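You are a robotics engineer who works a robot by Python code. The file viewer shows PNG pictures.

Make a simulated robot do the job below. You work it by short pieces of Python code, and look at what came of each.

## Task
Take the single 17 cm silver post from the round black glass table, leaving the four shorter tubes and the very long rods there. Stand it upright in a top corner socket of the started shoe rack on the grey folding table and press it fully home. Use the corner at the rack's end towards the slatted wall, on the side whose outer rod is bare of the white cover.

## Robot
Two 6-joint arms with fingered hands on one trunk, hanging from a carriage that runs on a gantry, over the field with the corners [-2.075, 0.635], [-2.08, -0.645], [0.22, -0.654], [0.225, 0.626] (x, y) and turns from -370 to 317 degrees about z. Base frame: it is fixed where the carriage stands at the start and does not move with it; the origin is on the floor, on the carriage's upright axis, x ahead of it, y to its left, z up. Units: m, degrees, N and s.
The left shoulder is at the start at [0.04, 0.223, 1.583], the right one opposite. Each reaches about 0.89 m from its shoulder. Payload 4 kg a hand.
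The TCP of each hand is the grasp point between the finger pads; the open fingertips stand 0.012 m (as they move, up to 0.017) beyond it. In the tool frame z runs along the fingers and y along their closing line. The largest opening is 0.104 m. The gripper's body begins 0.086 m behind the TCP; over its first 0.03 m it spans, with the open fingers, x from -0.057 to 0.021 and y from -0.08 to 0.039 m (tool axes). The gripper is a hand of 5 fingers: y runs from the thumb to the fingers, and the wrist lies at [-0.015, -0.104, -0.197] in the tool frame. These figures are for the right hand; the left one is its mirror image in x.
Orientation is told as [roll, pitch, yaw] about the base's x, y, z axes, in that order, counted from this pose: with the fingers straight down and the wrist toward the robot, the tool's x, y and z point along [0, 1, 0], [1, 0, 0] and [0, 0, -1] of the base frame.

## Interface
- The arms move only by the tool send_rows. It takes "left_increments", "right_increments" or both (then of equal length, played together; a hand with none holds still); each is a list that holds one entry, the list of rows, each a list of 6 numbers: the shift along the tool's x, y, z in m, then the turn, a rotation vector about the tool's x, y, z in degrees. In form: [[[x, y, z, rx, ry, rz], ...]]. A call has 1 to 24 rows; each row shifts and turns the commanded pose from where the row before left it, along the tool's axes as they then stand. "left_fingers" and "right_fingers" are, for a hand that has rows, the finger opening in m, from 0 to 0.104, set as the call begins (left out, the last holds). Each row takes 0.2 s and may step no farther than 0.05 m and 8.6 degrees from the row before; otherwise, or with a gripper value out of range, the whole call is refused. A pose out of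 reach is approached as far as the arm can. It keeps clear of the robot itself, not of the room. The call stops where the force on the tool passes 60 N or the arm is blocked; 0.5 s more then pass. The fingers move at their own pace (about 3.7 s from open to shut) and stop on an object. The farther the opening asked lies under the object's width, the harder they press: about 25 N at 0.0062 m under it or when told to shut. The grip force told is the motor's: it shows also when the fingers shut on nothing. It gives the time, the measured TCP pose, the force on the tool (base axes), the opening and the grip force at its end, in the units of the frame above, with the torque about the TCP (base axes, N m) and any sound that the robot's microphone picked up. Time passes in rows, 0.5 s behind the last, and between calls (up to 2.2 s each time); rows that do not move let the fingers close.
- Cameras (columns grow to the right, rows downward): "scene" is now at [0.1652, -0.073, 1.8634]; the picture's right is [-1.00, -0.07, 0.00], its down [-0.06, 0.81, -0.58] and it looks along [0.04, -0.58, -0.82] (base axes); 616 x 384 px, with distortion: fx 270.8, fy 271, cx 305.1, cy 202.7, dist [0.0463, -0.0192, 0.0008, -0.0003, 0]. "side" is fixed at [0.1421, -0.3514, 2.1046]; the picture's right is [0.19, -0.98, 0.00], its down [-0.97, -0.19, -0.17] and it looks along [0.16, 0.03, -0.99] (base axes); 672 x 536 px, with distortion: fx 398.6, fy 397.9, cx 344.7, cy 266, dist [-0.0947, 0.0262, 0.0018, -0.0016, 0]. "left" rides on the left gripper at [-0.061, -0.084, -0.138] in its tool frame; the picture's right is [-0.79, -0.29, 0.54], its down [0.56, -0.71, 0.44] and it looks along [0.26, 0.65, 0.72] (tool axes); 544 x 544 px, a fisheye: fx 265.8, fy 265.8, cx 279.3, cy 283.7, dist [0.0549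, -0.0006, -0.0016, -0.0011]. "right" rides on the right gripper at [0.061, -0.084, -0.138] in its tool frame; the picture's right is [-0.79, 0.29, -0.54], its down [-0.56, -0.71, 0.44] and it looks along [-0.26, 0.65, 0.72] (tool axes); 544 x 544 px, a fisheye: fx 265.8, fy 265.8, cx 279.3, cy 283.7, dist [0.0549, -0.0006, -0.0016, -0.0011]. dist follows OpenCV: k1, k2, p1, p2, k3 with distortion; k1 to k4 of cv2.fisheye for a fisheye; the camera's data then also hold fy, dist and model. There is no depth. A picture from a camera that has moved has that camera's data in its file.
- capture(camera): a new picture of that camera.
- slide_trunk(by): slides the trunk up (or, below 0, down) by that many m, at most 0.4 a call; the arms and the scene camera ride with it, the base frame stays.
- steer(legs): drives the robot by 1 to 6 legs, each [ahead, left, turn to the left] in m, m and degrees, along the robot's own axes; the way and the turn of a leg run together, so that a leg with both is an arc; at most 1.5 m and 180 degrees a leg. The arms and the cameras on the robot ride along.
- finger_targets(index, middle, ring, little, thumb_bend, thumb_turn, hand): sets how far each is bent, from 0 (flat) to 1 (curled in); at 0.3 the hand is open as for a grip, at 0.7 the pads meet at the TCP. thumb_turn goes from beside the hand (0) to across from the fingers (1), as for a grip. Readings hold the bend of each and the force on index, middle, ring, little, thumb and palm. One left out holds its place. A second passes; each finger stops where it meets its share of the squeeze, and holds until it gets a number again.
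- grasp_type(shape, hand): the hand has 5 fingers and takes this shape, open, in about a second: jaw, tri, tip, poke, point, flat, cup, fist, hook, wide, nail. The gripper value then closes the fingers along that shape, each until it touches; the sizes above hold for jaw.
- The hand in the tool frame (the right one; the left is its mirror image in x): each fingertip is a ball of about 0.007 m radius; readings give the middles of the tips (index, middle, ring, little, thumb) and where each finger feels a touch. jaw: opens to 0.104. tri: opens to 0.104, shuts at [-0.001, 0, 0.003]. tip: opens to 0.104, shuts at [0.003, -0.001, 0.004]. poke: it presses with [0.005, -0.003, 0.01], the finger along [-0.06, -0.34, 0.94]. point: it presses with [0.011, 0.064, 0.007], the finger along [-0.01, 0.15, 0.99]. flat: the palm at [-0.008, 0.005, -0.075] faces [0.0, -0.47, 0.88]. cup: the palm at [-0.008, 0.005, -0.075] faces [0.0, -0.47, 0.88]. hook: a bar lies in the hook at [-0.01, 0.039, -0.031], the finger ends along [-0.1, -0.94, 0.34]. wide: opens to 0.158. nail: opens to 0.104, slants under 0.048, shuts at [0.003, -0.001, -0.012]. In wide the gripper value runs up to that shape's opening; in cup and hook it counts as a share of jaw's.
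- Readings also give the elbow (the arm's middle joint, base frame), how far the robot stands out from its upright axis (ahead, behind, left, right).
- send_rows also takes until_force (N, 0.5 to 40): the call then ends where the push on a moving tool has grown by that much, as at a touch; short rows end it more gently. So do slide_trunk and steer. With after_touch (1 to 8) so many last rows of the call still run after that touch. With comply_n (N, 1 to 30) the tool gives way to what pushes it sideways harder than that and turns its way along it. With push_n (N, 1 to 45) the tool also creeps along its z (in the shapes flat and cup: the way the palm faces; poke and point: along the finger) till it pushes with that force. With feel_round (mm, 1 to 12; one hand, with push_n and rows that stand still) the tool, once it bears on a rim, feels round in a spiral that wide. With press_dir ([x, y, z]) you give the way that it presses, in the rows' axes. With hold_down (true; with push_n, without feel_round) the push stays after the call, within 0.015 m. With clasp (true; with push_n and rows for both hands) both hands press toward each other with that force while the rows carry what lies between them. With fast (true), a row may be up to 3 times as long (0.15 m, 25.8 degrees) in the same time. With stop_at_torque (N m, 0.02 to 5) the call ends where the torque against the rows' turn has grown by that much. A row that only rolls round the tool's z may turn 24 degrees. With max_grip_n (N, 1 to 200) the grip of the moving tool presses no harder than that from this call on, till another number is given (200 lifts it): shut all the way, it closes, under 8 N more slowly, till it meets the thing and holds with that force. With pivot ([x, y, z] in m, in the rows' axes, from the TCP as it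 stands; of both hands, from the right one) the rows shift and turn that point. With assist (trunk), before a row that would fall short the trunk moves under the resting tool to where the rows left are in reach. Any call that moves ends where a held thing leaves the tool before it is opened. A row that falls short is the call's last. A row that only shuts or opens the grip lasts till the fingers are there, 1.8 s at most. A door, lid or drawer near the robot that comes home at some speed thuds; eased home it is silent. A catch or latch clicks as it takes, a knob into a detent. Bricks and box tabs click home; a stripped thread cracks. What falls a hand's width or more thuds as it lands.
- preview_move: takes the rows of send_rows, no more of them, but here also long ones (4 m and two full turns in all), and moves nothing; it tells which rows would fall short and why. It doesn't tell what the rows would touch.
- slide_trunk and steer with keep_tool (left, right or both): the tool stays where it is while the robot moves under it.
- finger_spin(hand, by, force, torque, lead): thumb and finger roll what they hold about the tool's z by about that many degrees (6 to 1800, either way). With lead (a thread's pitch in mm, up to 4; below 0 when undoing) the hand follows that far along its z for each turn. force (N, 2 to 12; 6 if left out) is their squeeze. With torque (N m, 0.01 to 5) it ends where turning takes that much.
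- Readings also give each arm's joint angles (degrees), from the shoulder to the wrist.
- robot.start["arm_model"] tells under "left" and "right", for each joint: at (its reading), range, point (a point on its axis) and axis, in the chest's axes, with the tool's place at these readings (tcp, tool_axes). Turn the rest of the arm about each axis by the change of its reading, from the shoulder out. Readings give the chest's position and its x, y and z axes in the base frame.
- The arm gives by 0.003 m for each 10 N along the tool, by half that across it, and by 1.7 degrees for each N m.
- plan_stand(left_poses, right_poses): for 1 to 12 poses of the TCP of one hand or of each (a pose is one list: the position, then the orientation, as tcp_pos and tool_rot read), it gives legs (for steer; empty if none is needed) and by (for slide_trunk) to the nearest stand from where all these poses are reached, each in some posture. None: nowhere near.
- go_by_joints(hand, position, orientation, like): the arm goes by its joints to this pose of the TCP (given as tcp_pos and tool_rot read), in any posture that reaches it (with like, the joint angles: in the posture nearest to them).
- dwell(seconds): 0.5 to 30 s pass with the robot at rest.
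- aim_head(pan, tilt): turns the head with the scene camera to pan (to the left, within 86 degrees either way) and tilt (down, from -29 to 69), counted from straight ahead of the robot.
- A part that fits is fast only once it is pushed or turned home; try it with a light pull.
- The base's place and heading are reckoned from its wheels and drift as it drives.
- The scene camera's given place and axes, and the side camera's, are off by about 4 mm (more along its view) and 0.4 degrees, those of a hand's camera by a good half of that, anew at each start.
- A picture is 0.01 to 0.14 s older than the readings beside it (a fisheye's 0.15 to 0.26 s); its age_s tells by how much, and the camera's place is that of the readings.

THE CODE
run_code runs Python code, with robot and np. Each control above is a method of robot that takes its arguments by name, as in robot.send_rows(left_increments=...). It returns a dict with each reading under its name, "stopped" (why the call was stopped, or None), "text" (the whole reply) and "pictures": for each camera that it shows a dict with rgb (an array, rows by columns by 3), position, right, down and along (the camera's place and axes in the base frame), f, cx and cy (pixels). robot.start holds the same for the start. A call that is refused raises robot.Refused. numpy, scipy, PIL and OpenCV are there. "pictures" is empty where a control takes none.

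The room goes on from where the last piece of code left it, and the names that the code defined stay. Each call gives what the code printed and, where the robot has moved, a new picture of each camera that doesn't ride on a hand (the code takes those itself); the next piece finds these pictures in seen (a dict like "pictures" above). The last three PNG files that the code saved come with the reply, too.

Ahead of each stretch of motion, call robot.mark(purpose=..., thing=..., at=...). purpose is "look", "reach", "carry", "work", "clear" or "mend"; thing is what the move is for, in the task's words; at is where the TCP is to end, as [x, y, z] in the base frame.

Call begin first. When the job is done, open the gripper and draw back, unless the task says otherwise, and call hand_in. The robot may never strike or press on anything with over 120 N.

Request:
begin()

```text
The code runs in /workdir/runs/start0.
time_s: 0.0
left_tcp_pos: [0.5923, 0.4249, 1.1038]
left_tool_rot: [-0.1, 0.0, 0.0]
left_ft_force: [-0.2, 0.7, 0.3]
left_ft_torque: [0.02, 0.01, 0.0]
left_width: 0.1035
left_grasp_force: 0.1
left_shape: jaw
left_bend: [0.3, 0.3, 0.3, 0.3, 0.3, 0.98]
left_finger forces: [0.0, 0.0, 0.0, 0.0, 0.1, 0.1]
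left_fingertips: [[-0.0112, 0.0584, 0.003], [0.0108, 0.0587, 0.0042], [0.0309, 0.0587, 0.0003], [0.0548, 0.0551, -0.018], [0.0004, -0.0594, 0.002]]
left_joint angles: [21.1, 20.0, 0.0, 75.5, 22.2, -60.6, -5.6]
left_elbow: [0.1834, 0.3408, 1.2944]
right_tcp_pos: [0.2519, -0.3727, 1.1302]
right_tool_rot: [0.0, 0.1, 0.2]
right_ft_force: [0.5, 0.2, -0.4]
right_ft_torque: [0.01, 0.04, -0.03]
right_width: 0.1037
right_grasp_force: 0.0
right_shape: jaw
right_bend: [0.3, 0.3, 0.3, 0.3, 0.3, 0.98]
right_finger forces: [0.0, 0.0, 0.0, 0.0, 0.1, 0.0]
right_fingertips: [[0.0104, 0.0575, 0.0026], [-0.0092, 0.0589, 0.004], [-0.0307, 0.0585, -0.0006], [-0.0549, 0.0558, -0.018], [-0.0008, -0.0591, 0.002]]
right_joint angles: [-61.1, 58.3, 0.0, 130.9, -11.3, -37.1, 67.1]
right_elbow: [-0.1034, -0.5145, 1.4742]
trunk travel left (down, up): [-0.756, 0.044]
robot x, y, heading: [0.0033, -0.0, 0.2]
stands out: [0.668, 0.18, 0.487, 0.598]
chest position: [0.0, -0.0, 1.5834]
chest axes: [[1.0, 0.0, 0.0], [0.0, 1.0, 0.0], [0.0, 0.0, 1.0]]
head pan, tilt: [-85.9, 54.7]
at 0 s; pictures: scene, side
```

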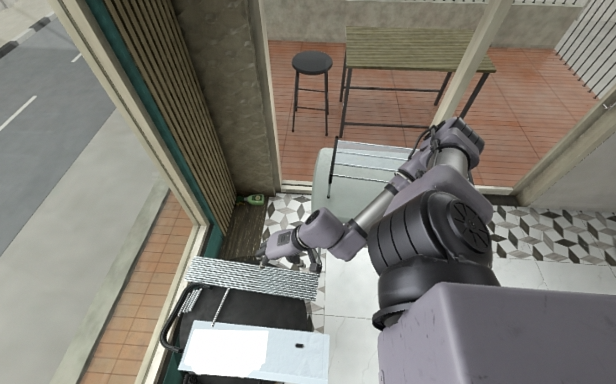

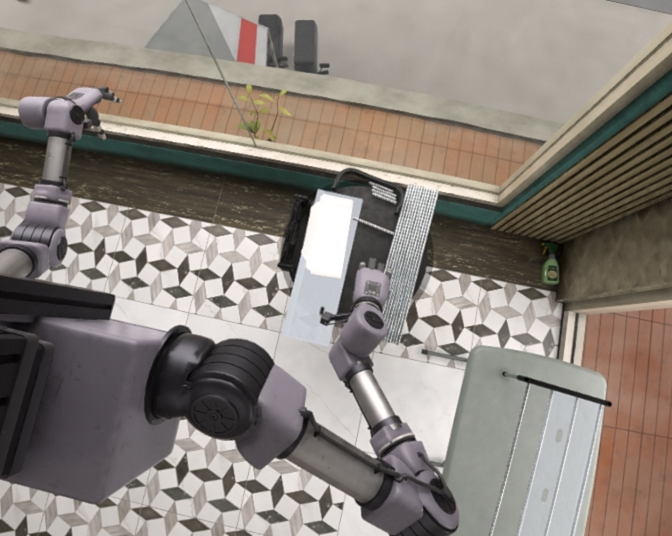

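```python
import cv2, json
from PIL import Image
print(robot.start.keys())
for k,v in robot.start['pictures'].items():
    print(k,{a:(b if a!='rgb' else b.shape) for a,b in v.items()})
print(robot.start['arm_model'])
def save(p,name,box=None,s=3):
    im=p['rgb'] if isinstance(p,dict) else p
    if box: im=im[box[1]:box[3],box[0]:box[2]]
    im=cv2.resize(im,None,fx=s,fy=s,interpolation=cv2.INTER_CUBIC)
    Image.fromarray(im).save(name)
P=robot.start['pictures']
save(P['side'],'a.png',(270,150,470,370),5)
save(P['side'],'b.png',(420,320,672,536),5)
save(P['scene'],'c.png',(140,110,460,384),4)
```

```text
dict_keys(['stopped', 'text', 'time_s', 'left_tcp_pos', 'left_tool_rot', 'left_ft_force', 'left_ft_torque', 'left_width', 'left_grasp_force', 'left_shape', 'left_bend', 'left_finger forces', 'left_fingertips', 'left_joint angles', 'left_elbow', 'right_tcp_pos', 'right_tool_rot', 'right_ft_force', 'right_ft_torque', 'right_width', 'right_grasp_force', 'right_shape', 'right_bend', 'right_finger forces', 'right_fingertips', 'right_joint angles', 'right_elbow', 'trunk travel left (down, up)', 'robot x, y, heading', 'stands out', 'chest position', 'chest axes', 'head pan, tilt', 'pictures', 'arm_model'])
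scene {'position': array([ 0.1652, -0.073 ,  1.8634]), 'right': array([-0.9975, -0.0707,  0.    ]), 'down': array([-0.0577,  0.8139, -0.5782]), 'along': array([ 0.0409, -0.5768, -0.8159]), 'f': 270.8, 'cx': 305.1, 'cy': 202.7, 'fy': 271.0, 'dist': array([ 0.0463, -0.0192,  0.0008, -0.0003,  0.    ]), 'model': 'radial', 'age_s': 0.051, 'rgb': (384, 616, 3)}
right {'position': array([ 0.1677, -0.3117,  1.2694]), 'right': array([ 0.2907, -0.788 ,  0.5427]), 'down': array([-0.7057, -0.5596, -0.4345]), 'along': array([ 0.6461, -0.2567, -0.7187]), 'f': 265.8, 'cx': 279.3, 'cy': 283.7, 'fy': 265.8, 'dist': array([ 0.0549, -0.0006, -0.0016, -0.0011]), 'model': 'fisheye', 'age_s': 0.233, 'rgb': (544, 544, 3)}
left {'position': array([0.5079, 0.3631, 1.2402]), 'right': array([-0.2892, -0.7875, -0.5442]), 'down': array([-0.7056,  0.5596, -0.4348]), 'along': array([ 0.6469,  0.2582, -0.7175]), 'f': 265.8, 'cx': 279.3, 'cy': 283.7, 'fy': 265.8, 'dist': array([ 0.0549, -0.0006, -0.0016, -0.0011]), 'model': 'fisheye', 'age_s': 0.216, 'rgb': (544, 544, 3)}
side {'position': array([ 0.1421, -0.3514,  2.1046]), 'right': array([ 0.1912, -0.9815,  0.    ]), 'down': array([-0.9676, -0.1885, -0.1677]), 'along': array([ 0.1646,  0.0321, -0.9858]), 'f': 398.6, 'cx': 344.7, 'cy': 266.0, 'fy': 397.9, 'dist': array([-0.0947,  0.0262,  0.0018, -0.0016,  0.    ]), 'model': 'radial', 'age_s': 0.044, 'rgb': (536, 672, 3)}
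{'left': {'at': [21.15, 20.04, 0.0, 75.49, 22.21, -60.59, -5.63], 'range': [[-66.0, 170.0], [-23.0, 147.0], [0.0, 0.0], [2.0, 144.0], [-164.0, 164.0], [-115.0, 115.0], [-172.0, 172.0]], 'point': [[0.04, 0.1524, 0.0], [0.04, 0.223, 0.0], [0.075, 0.2584, -0.0904], [0.1849, 0.3409, -0.2906], [0.2854, 0.3594, -0.3062], [0.4879, 0.4397, -0.2826], [0.521, 0.4398, -0.3265]], 'axis': [[0.0, -1.0, 0.0], [0.9326, 0.0, 0.3608], [0.0, 0.0, 0.0], [0.1236, -0.9394, -0.3196], [-0.9878, -0.0858, -0.1298], [0.0787, -0.9952, 0.0589], [-0.602, -0.0004, 0.7985]], 'slides': [False, False, False, False, False, False, False], 'tcp': [0.5924, 0.4248, -0.4798], 'tool_axes': [[-0.0004, 1.0, 0.0001], [1.0, 0.0004, 0.0002], [0.0002, 0.0001, -1.0]]}, 'right': {'at': [-61.1, 58.32, 0.0, 130.9, -11.35, -37.13, 67.1], 'range': [[-66.0, 170.0], [-23.0, 147.0], [0.0, 0.0], [2.0, 144.0], [-164.0, 164.0], [-115.0, 115.0], [-172.0, 172.0]], 'point': [[0.04, -0.1523, 0.0], [0.04, -0.223, 0.0], [-0.0075, -0.3108, -0.0262], [-0.1036, -0.5158, -0.1138], [-0.0387, -0.4802, -0.186], [0.1473, -0.3875, -0.2554], [0.1804, -0.3874, -0.2993]], 'axis': [[0.0, -1.0, 0.0], [-0.4832, 0.0, 0.8755], [0.0, 0.0, 0.0], [0.745, -0.5252, 0.4112], [0.6663, 0.5572, -0.4955], [0.7366, -0.3884, 0.5537], [0.6013, 0.0012, -0.799]], 'slides': [False, False, False, False, False, False, False], 'tcp': [0.2516, -0.3723, -0.4527], 'tool_axes': [[-0.0014, 1.0, 0.0005], [1.0, 0.0014, -0.0006], [-0.0006, 0.0005, -1.0]]}}
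at 0 s; pictures: a.png, b.png, c.png
```

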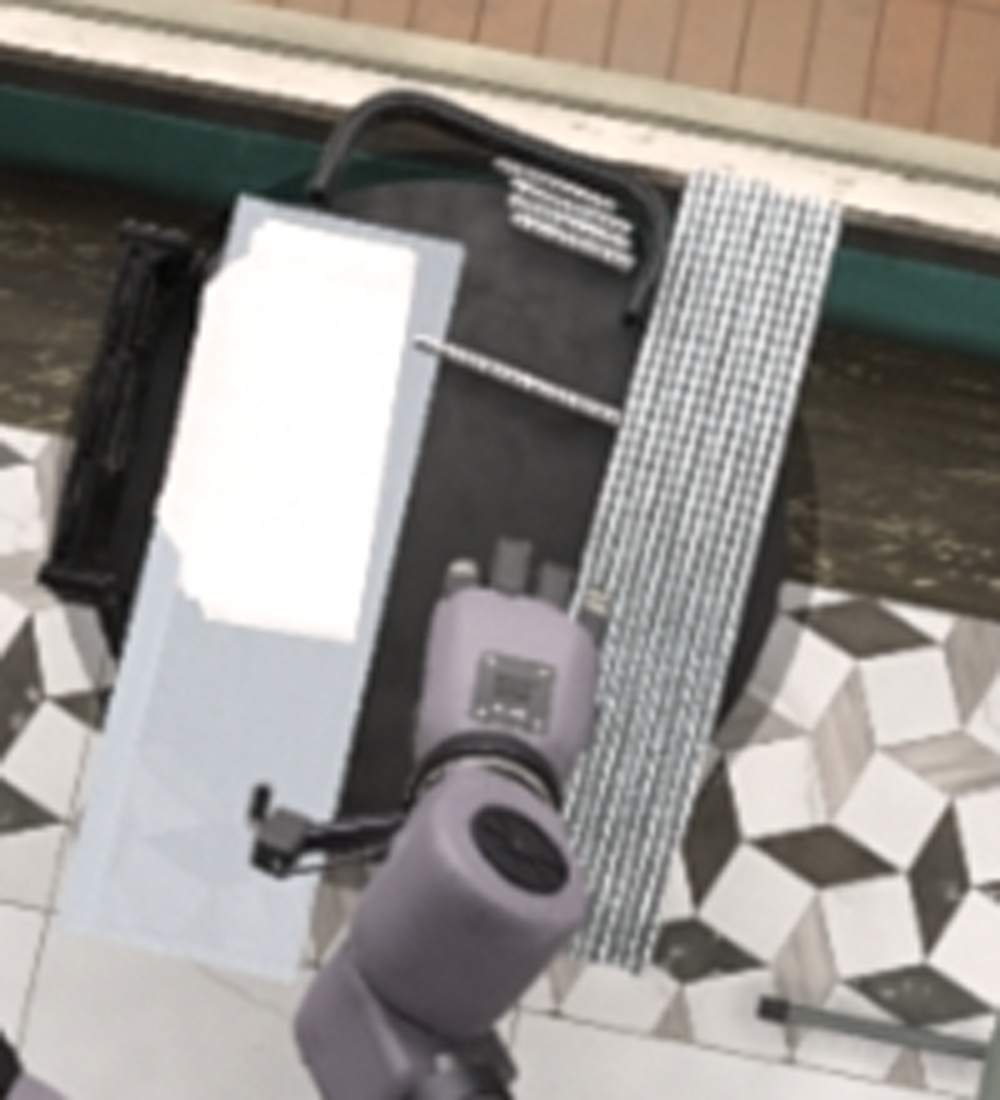

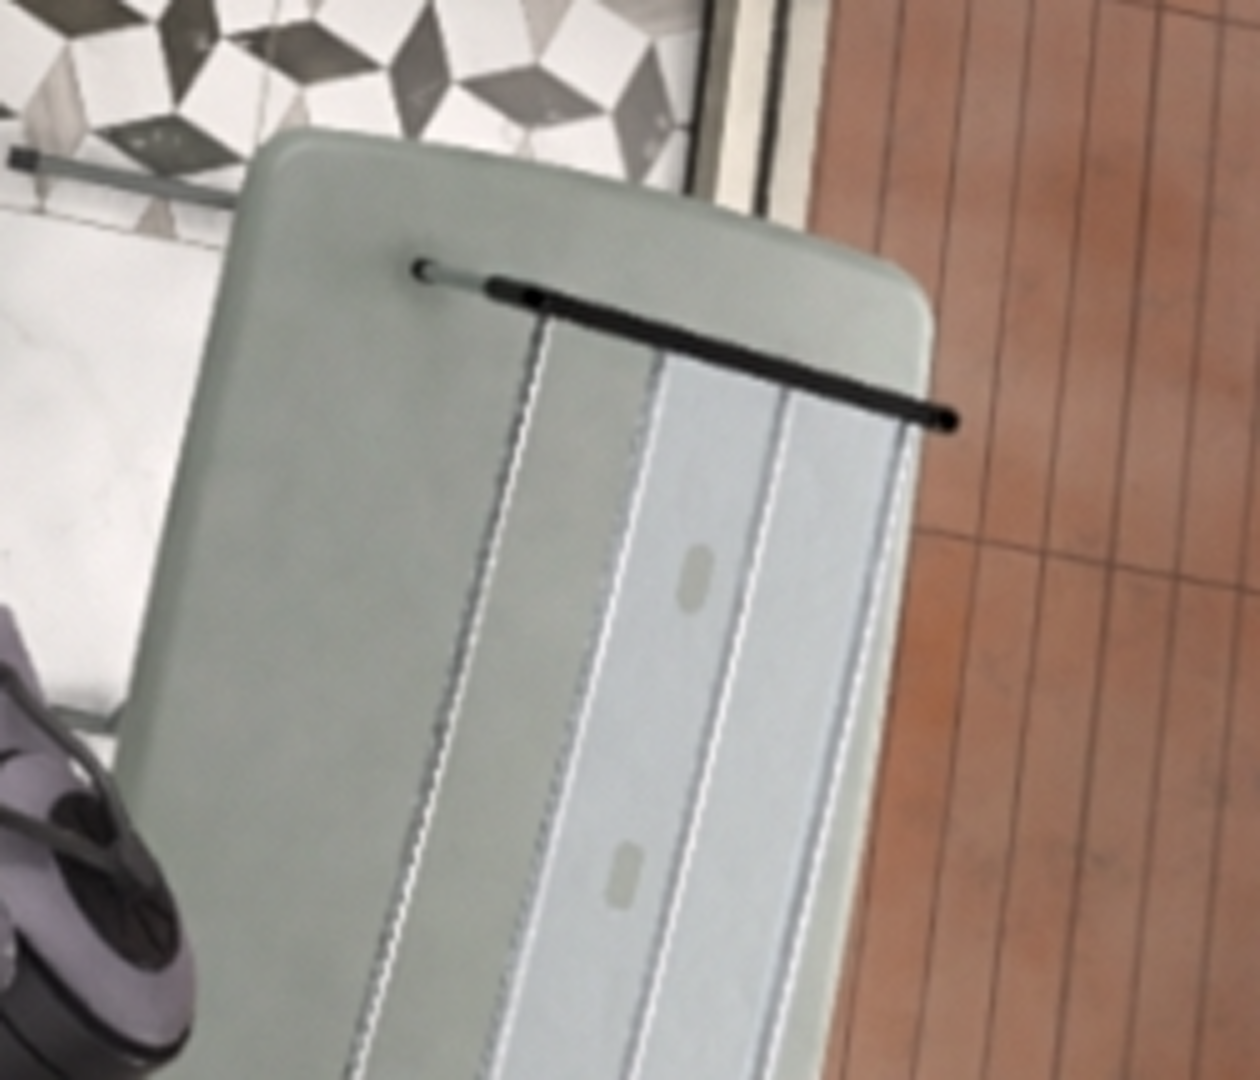

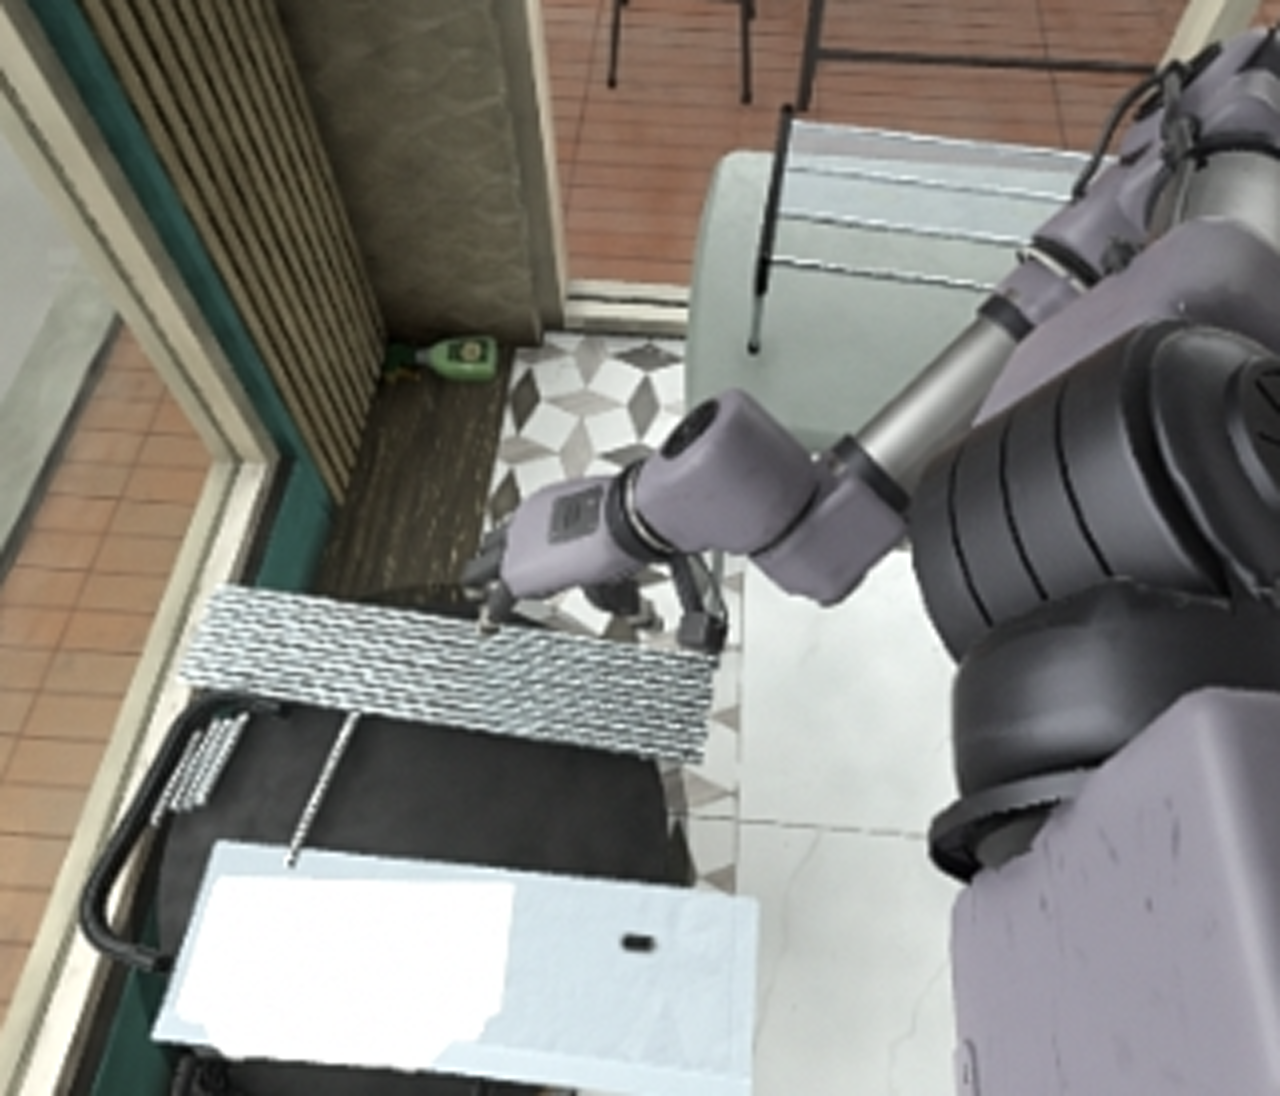

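```python
from scipy.spatial.transform import Rotation as Rot
def K(p): return np.array([[p['f'],0,p['cx']],[0,p.get('fy',p['f']),p['cy']],[0,0,1.]])
def CR(p): return np.array([p['right'],p['down'],p['along']]).T
def ray(p,uv):
    a=np.array([[uv]],float)
    if p['model']=='fisheye': n=cv2.fisheye.undistortPoints(a,K(p),np.array(p['dist']))[0,0]
    else: n=cv2.undistortPointsIter(a,K(p),np.array(p['dist']),None,None,(3,100,1e-9))[0,0]
    d=CR(p)@np.array([n[0],n[1],1]); return np.array(p['position']),d/np.linalg.norm(d)
def proj(p,X):
    X=np.atleast_2d(X).astype(float); c=(X-p['position'])@CR(p)
    if p['model']=='fisheye':
        r=np.hypot(c[:,0],c[:,1]); th=np.arctan2(r,c[:,2]); k=p['dist']
        td=th*(1+k[0]*th**2+k[1]*th**4+k[2]*th**6+k[3]*th**8)
        return np.c_[p['cx']+p['f']*td*c[:,0]/r,p['cy']+p['fy']*td*c[:,1]/r]
    return cv2.projectPoints(c,np.zeros(3),np.zeros(3),K(p),np.array(p['dist']))[0][:,0]
def tri(*obs):
    A=np.zeros((3,3));b=np.zeros(3);rs=[ray(p,uv) for p,uv in obs]
    for o,d in rs:
        M=np.eye(3)-np.outer(d,d);A+=M;b+=M@o
    X=np.linalg.solve(A,b)
    return X,[np.linalg.norm(np.cross(X-o,d)) for o,d in rs]
def onz(p,uv,z):
    o,d=ray(p,uv);return o+d*(z-o[2])/d[2]
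def px(u,v,x0,y0,s): return ((u+.5)/s-.5+x0,(v+.5)/s-.5+y0)
np.set_printoptions(precision=4,suppress=True)
S,C=P['side'],P['scene']
print('post L',tri((S,px(417,341,270,150,5)),(C,px(290,864,140,110,4))))
print('post R',tri((S,px(620,417,270,150,5)),(C,px(354,714,140,110,4))))
print('socket near',tri((S,px(535,297,420,320,5)),(C,px(762,265,140,110,4))))
print('socket far',tri((S,px(947,420,420,320,5)),(C,px(788,108,140,110,4))))
print('foot',tri((S,px(422,269,420,320,5)),(C,px(754,349,140,110,4))))
print('sheet corner',tri((S,px(464,244,270,150,5)),(C,px(216,842,140,110,4))))
save(P['right'],'a.png',None,2)
save(P['left'],'b.png',None,2)
```

```text
post L (array([ 0.5892, -0.2976,  0.5834]), [np.float64(0.0035010376680060435), np.float64(0.003501037668006205)])
post R (array([ 0.5649, -0.4675,  0.5636]), [np.float64(0.003061539046634864), np.float64(0.003061539046635043)])
socket near (array([ 0.1089, -0.9123,  0.9043]), [np.float64(0.001284864364200362), np.float64(0.001284864364200393)])
socket far (array([ 0.081 , -1.1708,  0.9166]), [np.float64(0.0012111492357526365), np.float64(0.0012111492357526267)])
foot (array([ 0.1086, -0.9028,  0.7531]), [np.float64(0.002369669613995297), np.float64(0.002369669613995271)])
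sheet corner (array([ 0.6848, -0.319 ,  0.5596]), [np.float64(0.003045505952225406), np.float64(0.0030455059522254218)])
at 0 s; pictures: a.png, b.png
```

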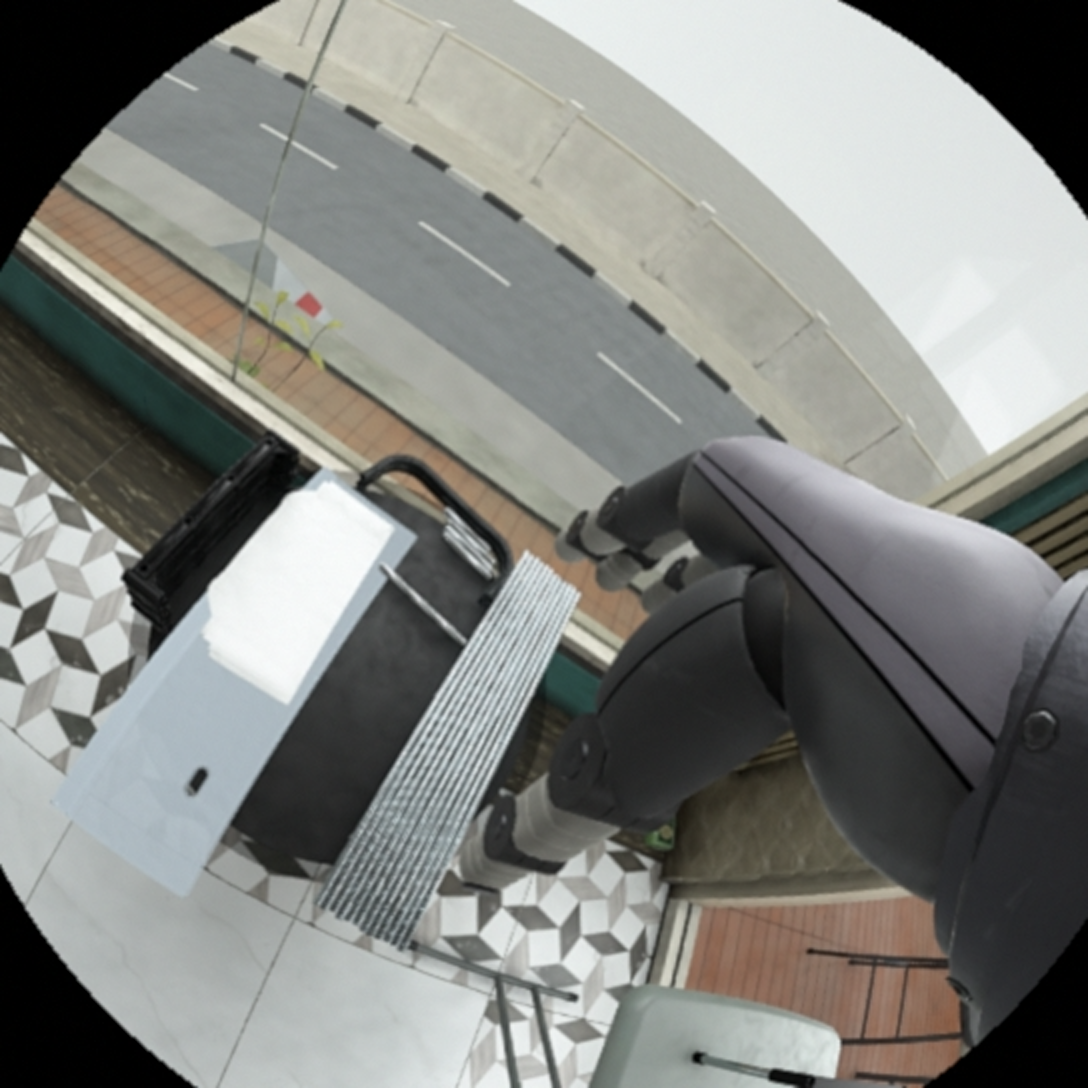

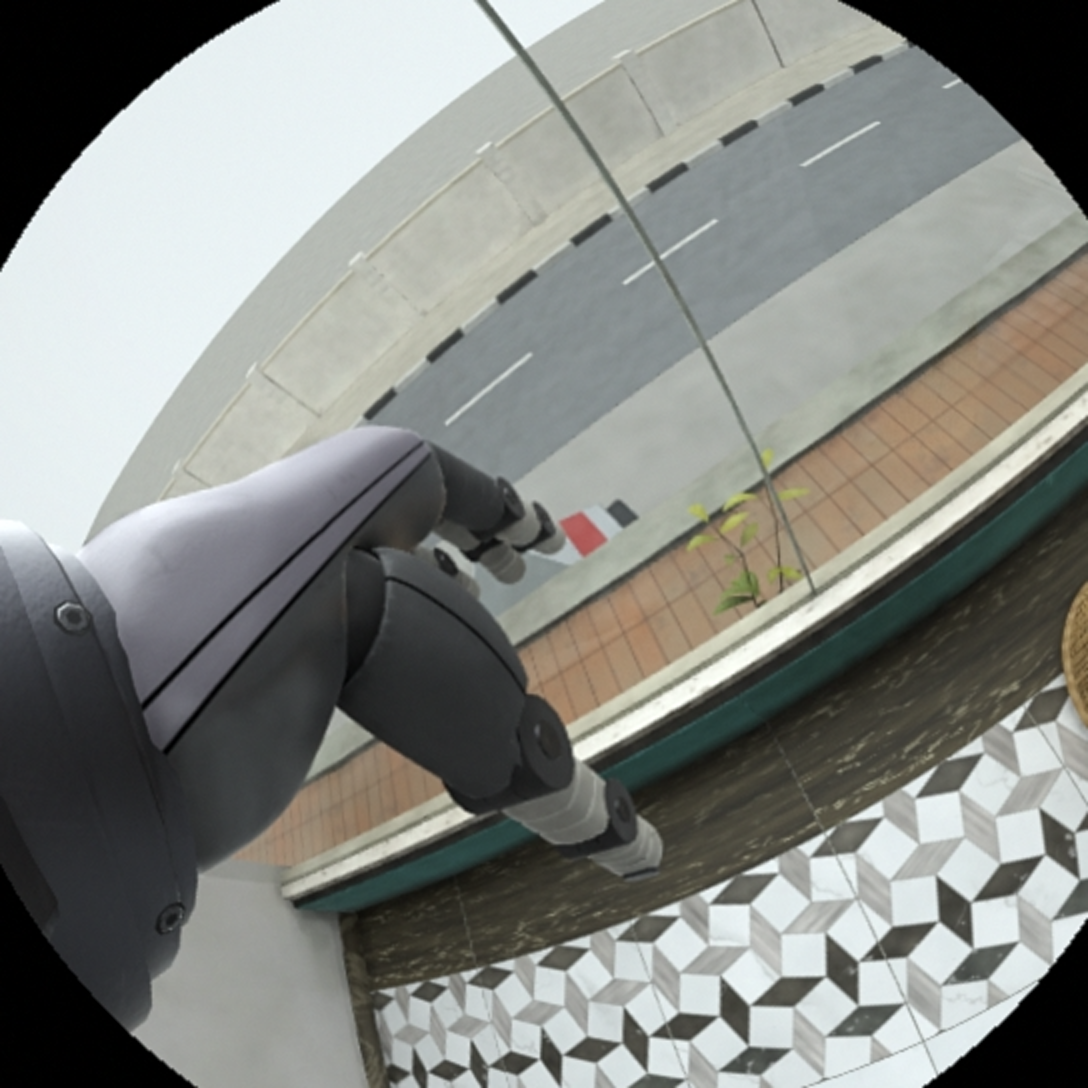

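```python
H0=P['right']
save(H0,'a.png',(170,220,300,350),8)
save(H0,'b.png',(290,480,430,544),8)
print('post L',tri((S,px(417,341,270,150,5)),(C,px(290,864,140,110,4)),(H0,px(383,567,0,0,2))))
print('post R',tri((S,px(620,417,270,150,5)),(C,px(354,714,140,110,4)),(H0,px(466,643,0,0,2))))
print('sheet corner',tri((S,px(464,244,270,150,5)),(C,px(216,842,140,110,4)),(H0,px(417,537,0,0,2))))
print('rods corner',tri((S,px(692,172,270,150,5)),(C,px(178,682,140,110,4)),(H0,px(527,552,0,0,2))))
print('foot',tri((S,px(422,269,420,320,5)),(C,px(754,349,140,110,4)),(H0,px(698,1058,0,0,2))))
print('window seam foot',tri((S,(254,146)),(H0,px(234,381,0,0,2)),(P['left'],px(813,593,0,0,2))))
print('window corner',tri((S,(499,192)),(C,px(225,458,140,110,4))))
print('bottle',tri((S,(551,283)),(C,px(495,358,140,110,4))))
print('slat foot',tri((S,(491,230)),(C,px(338,508,140,110,4))))
R0=np.array([[0,1,0],[1,0,0],[0,0,-1.]]).T
def rpy2R(r): return Rot.from_euler('xyz',r,degrees=True).as_matrix()@R0
def R2rpy(R): return Rot.from_matrix(R@R0.T).as_euler('xyz',degrees=True)
st=robot.start
T=np.array(st['right_tcp_pos']);R=rpy2R(st['right_tool_rot'])
im=cv2.resize(H0['rgb'],None,fx=2,fy=2)
for x in np.arange(-0.14,0.081,0.02):
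    u=proj(H0,T+R@[x,0,0])[0]*2
    cv2.circle(im,tuple(int(a) for a in u),3,(255,0,0),-1)
Image.fromarray(im).save('c.png')
```

```text
post L (array([ 0.5933, -0.2994,  0.5691]), [np.float64(0.004585860611296023), np.float64(0.003122420175736173), np.float64(0.0018608752388997842)])
post R (array([ 0.5649, -0.4684,  0.5633]), [np.float64(0.003392790798345279), np.float64(0.0029669820529294056), np.float64(0.0017588912418203709)])
sheet corner (array([ 0.687 , -0.3193,  0.5529]), [np.float64(0.003324462316735479), np.float64(0.0029562754864518215), np.float64(0.0007794312516829695)])
rods corner (array([ 0.7786, -0.4905,  0.5745]), [np.float64(0.0013607859887074284), np.float64(0.001739786220241474), np.float64(0.0021092300032035387)])
foot (array([ 0.1069, -0.8974,  0.763 ]), [np.float64(0.004548634545529309), np.float64(0.0018112677609216238), np.float64(0.004175767949707787)])
window seam foot (array([0.9456, 0.2577, 0.2859]), [np.float64(0.008305842100940465), np.float64(0.004783551848990644), np.float64(0.004082190929830898)])
window corner (array([ 0.9544, -0.9586,  0.2907]), [np.float64(0.005900561755773718), np.float64(0.005900561755773535)])
bottle (array([ 0.6218, -1.419 , -0.0232]), [np.float64(0.0010333269194418347), np.float64(0.001033326919441975)])
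slat foot (array([ 0.8718, -1.0545, -0.0535]), [np.float64(0.006621966281695936), np.float64(0.006621966281696165)])
at 0 s; pictures: a.png, b.png, c.png
```

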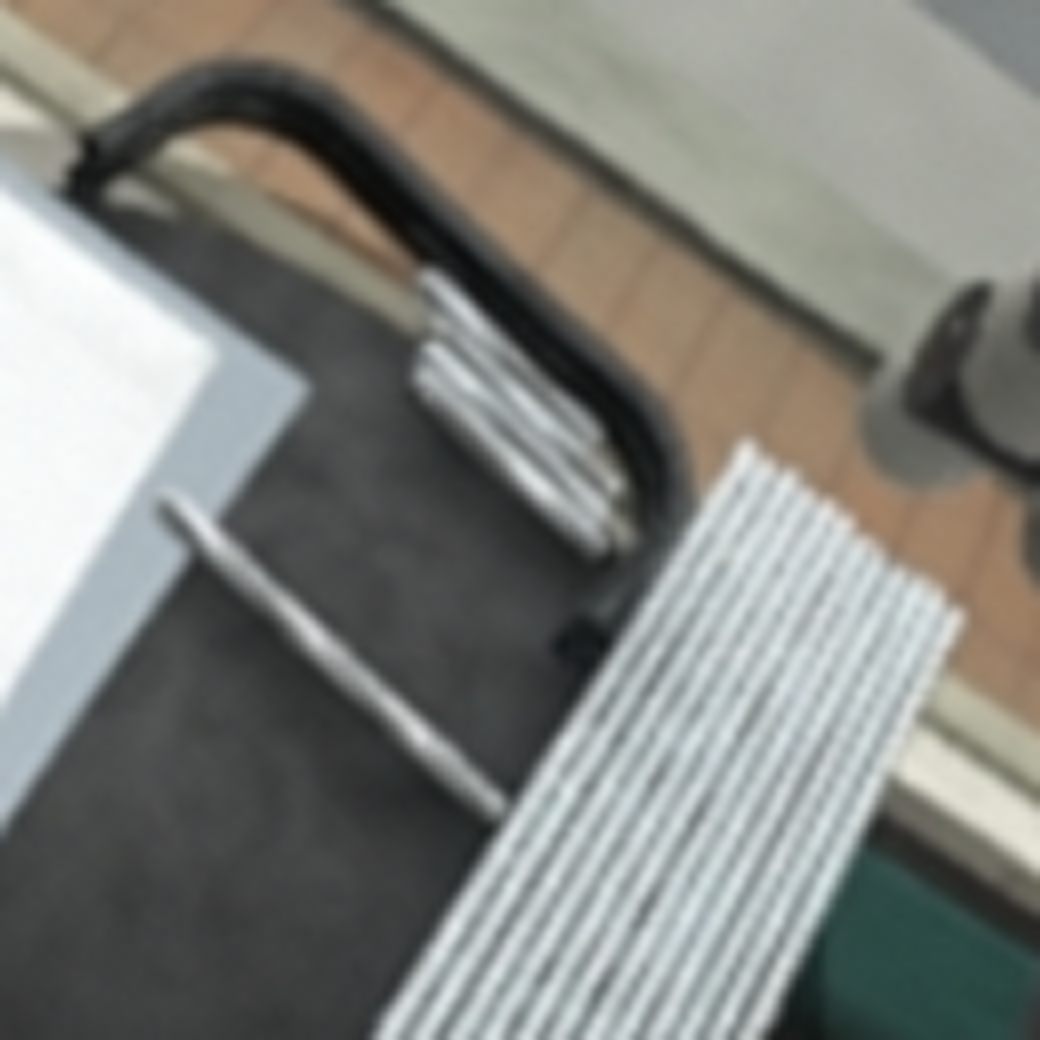

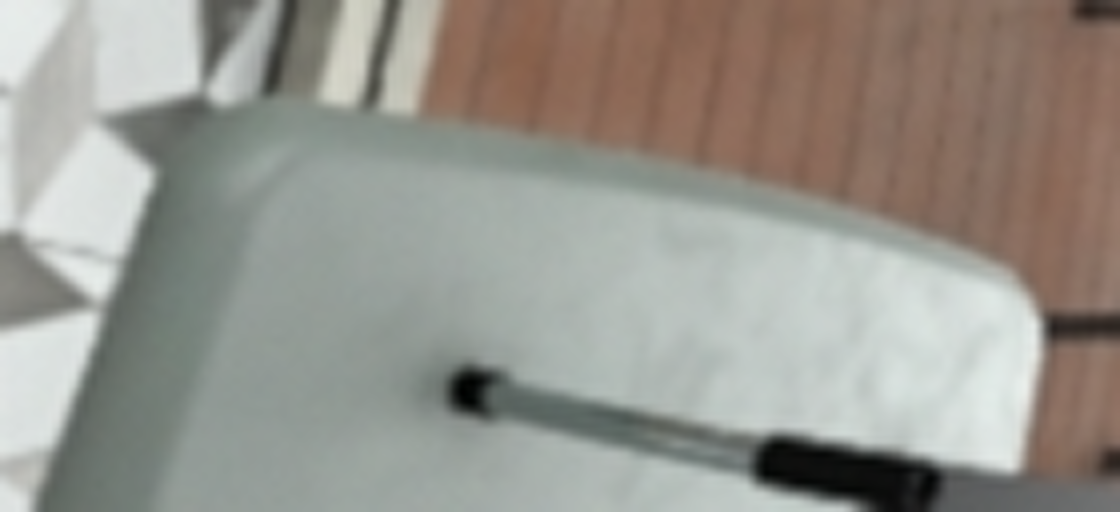

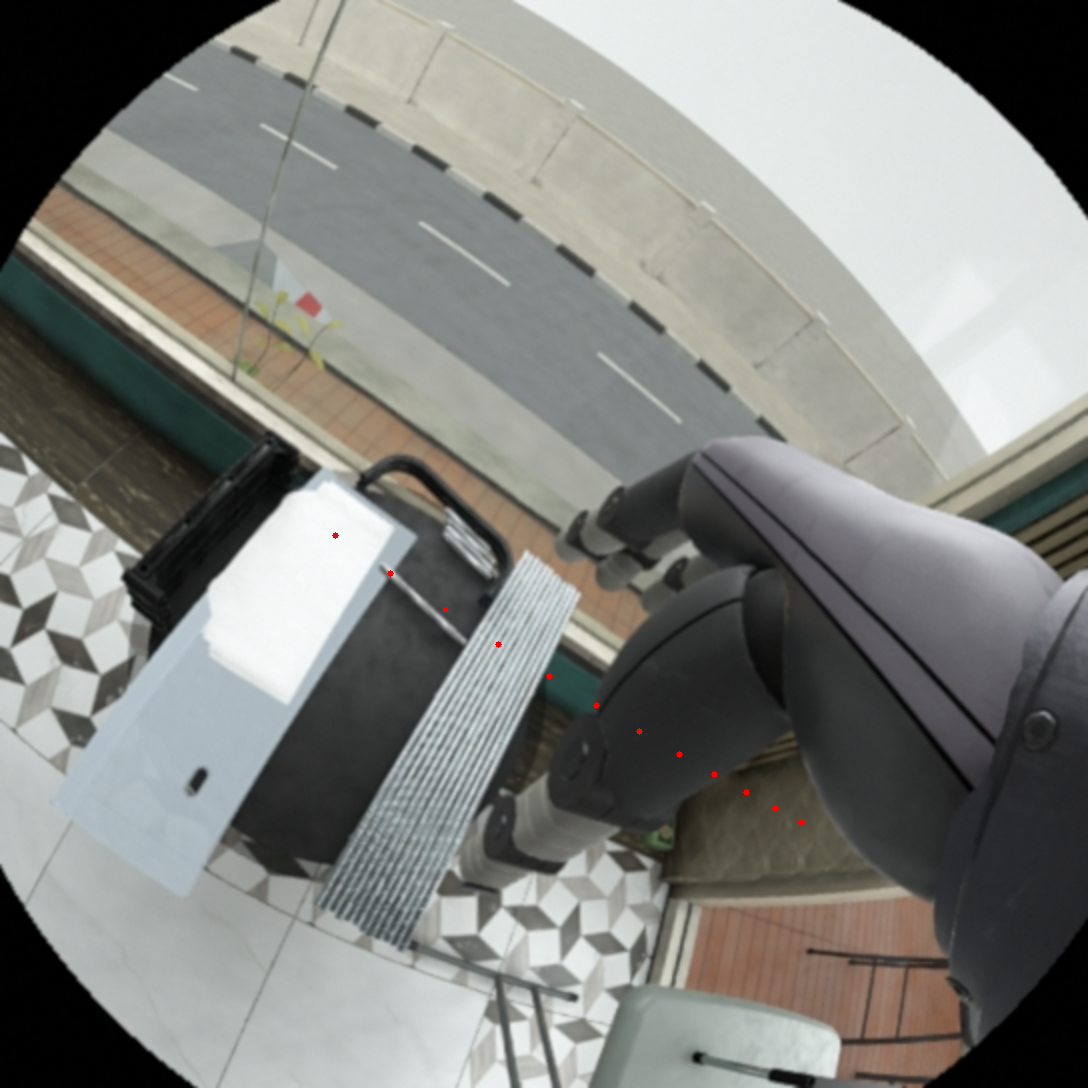

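```python
from scipy.optimize import least_squares
AM=robot.start['arm_model']
def fk(q,h='right'):
    m=AM[h];Rr=np.eye(3);t=np.zeros(3);pts=[]
    for i in range(7):
        p=np.array(m['point'][i]);a=np.array(m['axis'][i]);pts.append(Rr@p+t)
        if np.linalg.norm(a)>0:
            Ri=Rot.from_rotvec(a/np.linalg.norm(a)*np.radians(q[i]-m['at'][i])).as_matrix()
            t=Rr@(p-Ri@p)+t;Rr=Rr@Ri
    return Rr@np.array(m['tcp'])+t,Rr@np.array(m['tool_axes']).T,np.array(pts)
def Rz(a): return Rot.from_euler('z',a,degrees=True).as_matrix()
def ik(T,R,base,q0=None,h='right'):
    # base: x,y,z,heading
    B=Rz(base[3]);Tc=B.T@(T-np.array(base[:3]));Rc=B.T@R;m=AM[h];idx=[0,1,3,4,5,6]
    q0=np.array(m['at'] if q0 is None else q0,float);rg=np.array(m['range'])[idx]
    def f(x):
        q=np.zeros(7);q[idx]=x;t,r,_=fk(q,h)
        return np.r_[t-Tc,0.3*Rot.from_matrix(r@Rc.T).as_rotvec()]
    s=least_squares(f,np.clip(q0[idx],rg[:,0]+.01,rg[:,1]-.01),bounds=(rg[:,0],rg[:,1]))
    q=np.zeros(7);q[idx]=s.x
    return q,np.linalg.norm(s.fun),fk(q,h)[2]@B.T+base[:3]
Tg=np.array([0.584,-0.356,0.57]);Rg=rpy2R([0,0,-9.5])
for b in [(0,0,1.183,0),(0,0,1.1,0),(0.05,0,1.183,0),(0,0,1.183,-30),(0,-0.1,1.183,-20)]:
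    q,e,pts=ik(Tg,Rg,np.array(b));print(b,q.round(0),round(e,4),pts[3])
def Rup(az):
    z=np.array([np.cos(np.radians(az)),np.sin(np.radians(az)),0]);x=np.array([0,0,1.]);return np.array([x,np.cross(z,x),z]).T
Ti=np.array([0.108,-0.908,1.02])
for b in [(0,0,1.183,0),(0,0,1.35,0),(0,-.2,1.35,-45),(0,-.25,1.35,-60),(0,-.3,1.35,-70),(0.1,-.3,1.35,-90)]:
  for az in [-90,-70,-50,-30,-10]:
    q,e,pts=ik(Ti,Rup(az),np.array(b),[20,20,0,70,0,0,0]);print(b,az,q.round(0),round(e,4),pts[3])
print(robot.plan_stand(right_poses=[list(Tg)+[0,0,-9.5]])['text'])
```

```text
(0, 0, 1.183, 0) [ 22.   7.   0.  52.   2. -37.   8.] 0.0 [ 0.195  -0.265   0.8772]
(0, 0, 1.1, 0) [ 18.   9.   0.  73.   3. -55.   9.] 0.0 [ 0.1724 -0.2738  0.785 ]
(0.05, 0, 1.183, 0) [ 11.   8.   0.  67.   2. -41.   9.] 0.0 [ 0.1855 -0.2705  0.8545]
(0, 0, 1.183, -30) [ 47. -18.   0.   8. -17. -17.   3.] 0.0483 [ 0.2008 -0.2515  0.9811]
(0, -0.1, 1.183, -20) [ 45. -17.   0.   3. -44. -15.  37.] 0.0079 [ 0.2326 -0.3157  0.9694]
(0, 0, 1.183, 0) -90 [ -2.  74.   0.  50. 164.  96.  12.] 0.0733 [ 0.0672 -0.554   1.0883]
(0, 0, 1.183, 0) -70 [-24.  76.   0.  55. 164.  82.  33.] 0.1119 [ 0.0336 -0.5569  1.0947]
(0, 0, 1.183, 0) -50 [-66.  86.   0.  61. 164.  70.  75.] 0.1096 [ 0.0281 -0.5661  1.1446]
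(0, 0, 1.183, 0) -30 [-66.  78.   0.  52. 132.  60.  97.] 0.1022 [-0.0107 -0.5601  1.1273]
(0, 0, 1.183, 0) -10 [-66.  72.   0.  37.  93.  62. 129.] 0.0626 [-0.0448 -0.5502  1.1121]
(0, 0, 1.35, 0) -90 [-10.  63.   0.  50. 164.  88.  25.] 0.0066 [ 0.0427 -0.5302  1.1922]
(0, 0, 1.35, 0) -70 [-31.  67.   0.  61. 164.  78.  40.] 0.0202 [-0.0024 -0.5404  1.2205]
(0, 0, 1.35, 0) -50 [-58.  78.   0.  71. 164.  70.  64.] 0.0011 [-0.0066 -0.5592  1.2858]
(0, 0, 1.35, 0) -30 [-63.  73.   0.  67. 137.  62.  81.] 0.0 [-0.0368 -0.5519  1.2775]
(0, 0, 1.35, 0) -10 [-46.  59.   0.  43.  84.  53. 110.] 0.0 [-0.0653 -0.5187  1.206 ]
(0, -0.2, 1.35, -45) -90 [ 21.  -1.   0.  80.  90.  82. -11.] 0.0 [-0.0169 -0.4866  1.0393]
(0, -0.2, 1.35, -45) -70 [  8.   5.   0.  96. 103.  64. -17.] 0.0 [-0.0953 -0.4654  1.0156]
(0, -0.2, 1.35, -45) -50 [ -0.  18.   0. 104. 121.  48. -18.] 0.0 [-0.1848 -0.4834  1.0233]
(0, -0.2, 1.35, -45) -30 [ -5.  33.   0. 103. 134.  30. -12.] 0.0 [-0.2573 -0.5209  1.0589]
(0, -0.2, 1.35, -45) -10 [-3. 27.  0. 88. 20.  5. 97.] 0.011 [-0.2305 -0.508   1.0431]
(0, -0.25, 1.35, -60) -90 [ 23. -22.   0.  71.  72.  74.  -5.] 0.0 [ 0.0131 -0.4654  1.0675]
(0, -0.25, 1.35, -60) -70 [ 10. -18.   0.  91.  82.  48. -15.] 0.0 [-0.0377 -0.4184  1.033 ]
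(0, -0.25, 1.35, -60) -50 [  3.  -5.   0. 101. 112.  30. -31.] 0.0 [-0.1218 -0.4248  1.0096]
(0, -0.25, 1.35, -60) -30 [  3.   2.   0.  84. -80.  -7. 172.] 0.0197 [-0.158  -0.4442  1.0083]
(0, -0.25, 1.35, -60) -10 [  5.   9.   0.  97.  55. -17.  46.] 0.0 [-0.1907 -0.4739  1.0139]
(0, -0.3, 1.35, -70) -90 [ 54. -23.   0.   2.  69.  88.  32.] 0.0791 [ 0.0245 -0.6263  1.19  ]
(0, -0.3, 1.35, -70) -70 [  5. -23.   0.  96.  89.  31. -24.] 0.0573 [-0.0498 -0.4221  1.0371]
(0, -0.3, 1.35, -70) -50 [ -1. -21.   0. 101. 107.  16. -39.] 0.0 [-0.073  -0.3976  1.0276]
(0, -0.3, 1.35, -70) -30 [  1. -21.   0.  97.  15.  -9.  54.] 0.0 [-0.0679 -0.407   1.0293]
(0, -0.3, 1.35, -70) -10 [  5.  -5.   0.  99.  56. -28.  32.] 0.0 [-0.147  -0.4593  1.0111]
(0.1, -0.3, 1.35, -90) -90 [  6. -23.   0.  95. 108.  23. -42.] 0.1388 [ 0.0115 -0.402   1.0379]
(0.1, -0.3, 1.35, -90) -70 [  1. -23.   0.  96. 127.  11. -61.] 0.0637 [ 0.0115 -0.3773  1.034 ]
(0.1, -0.3, 1.35, -90) -50 [  2. -20.   0.  87. 164.  -1. -94.] 0.0117 [-0.0073 -0.3842  1.0276]
(0.1, -0.3, 1.35, -90) -30 [  5. -23.   0.  95.  47. -27.  23.] 0.0 [ 0.01   -0.4003  1.037 ]
(0.1, -0.3, 1.35, -90) -10 [ 14. -10.   0.  88.  67. -44.  18.] 0.0 [-0.0611 -0.4498  1.0284]
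legs: []
by: -0.6
at 0 s; pictures: scene, side
```

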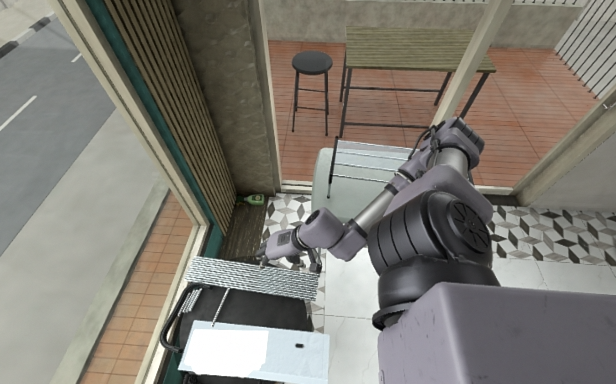

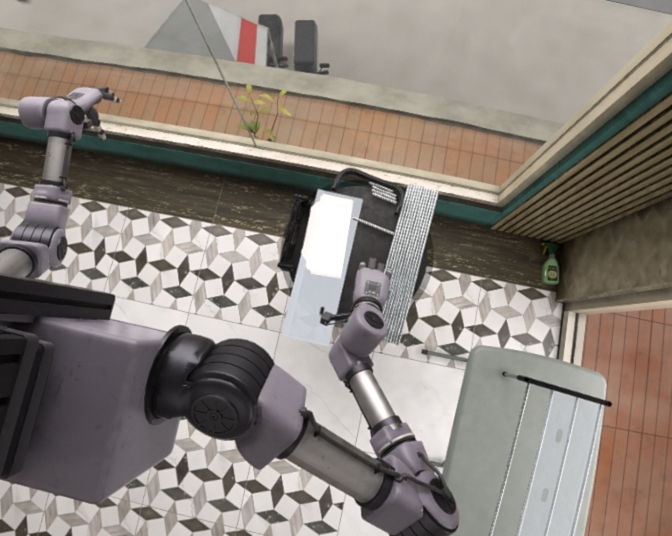

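```python
robot.mark(purpose="reach",thing="17 cm silver post",at=[0.584,-0.356,0.575])
r=robot.aim_head(pan=-40,tilt=54)
r=robot.slide_trunk(by=-0.4)
print(r['text'])
def cap(c):
    o=robot.capture(camera=c);return o['pictures'][c]
H1=cap('right');C1=cap('scene')
save(H1,'a.png',None,2);save(C1,'b.png',None,2)
```

```text
time_s: 6.9
left_tcp_pos: [0.5922, 0.4254, 0.7056]
left_tool_rot: [-0.1, 0.0, 0.0]
left_ft_force: [-0.6, -0.3, 0.1]
left_ft_torque: [-0.02, 0.0, 0.01]
left_width: 0.1035
left_grasp_force: 0.1
left_shape: jaw
left_bend: [0.3, 0.3, 0.3, 0.3, 0.3, 0.98]
left_finger forces: [0.1, 0.0, 0.1, 0.1, 0.0, 0.0]
left_fingertips: [[-0.0112, 0.0584, 0.003], [0.0108, 0.0587, 0.0042], [0.0309, 0.0587, 0.0003], [0.0548, 0.0551, -0.018], [0.0004, -0.0594, 0.002]]
left_joint angles: [21.1, 20.1, 0.0, 75.8, 22.2, -60.8, -5.5]
left_elbow: [0.1855, 0.3417, 0.8934]
right_tcp_pos: [0.252, -0.3719, 0.7302]
right_tool_rot: [0.1, 0.1, 0.2]
right_ft_force: [-0.3, 0.4, -0.2]
right_ft_torque: [-0.03, -0.01, 0.03]
right_width: 0.1037
right_grasp_force: 0.0
right_shape: jaw
right_bend: [0.3, 0.3, 0.3, 0.3, 0.3, 0.98]
right_finger forces: [0.0, 0.0, 0.0, 0.0, 0.0, 0.0]
right_fingertips: [[0.0104, 0.0575, 0.0026], [-0.0092, 0.0589, 0.004], [-0.0307, 0.0585, -0.0006], [-0.0549, 0.0558, -0.018], [-0.0008, -0.0591, 0.002]]
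right_joint angles: [-61.1, 58.5, 0.0, 130.9, -11.4, -37.2, 67.3]
right_elbow: [-0.1018, -0.5159, 1.0709]
trunk travel left (down, up): [-0.356, 0.444]
robot x, y, heading: [0.0033, -0.0, 0.2]
stands out: [0.668, 0.179, 0.488, 0.598]
chest position: [-0.0013, -0.0007, 1.1835]
chest axes: [[1.0, 0.0, -0.0001], [0.0, 1.0, 0.0003], [0.0001, -0.0003, 1.0]]
head pan, tilt: [-40.0, 54.0]
at 7 s; pictures: scene, side, a.png, b.png
```

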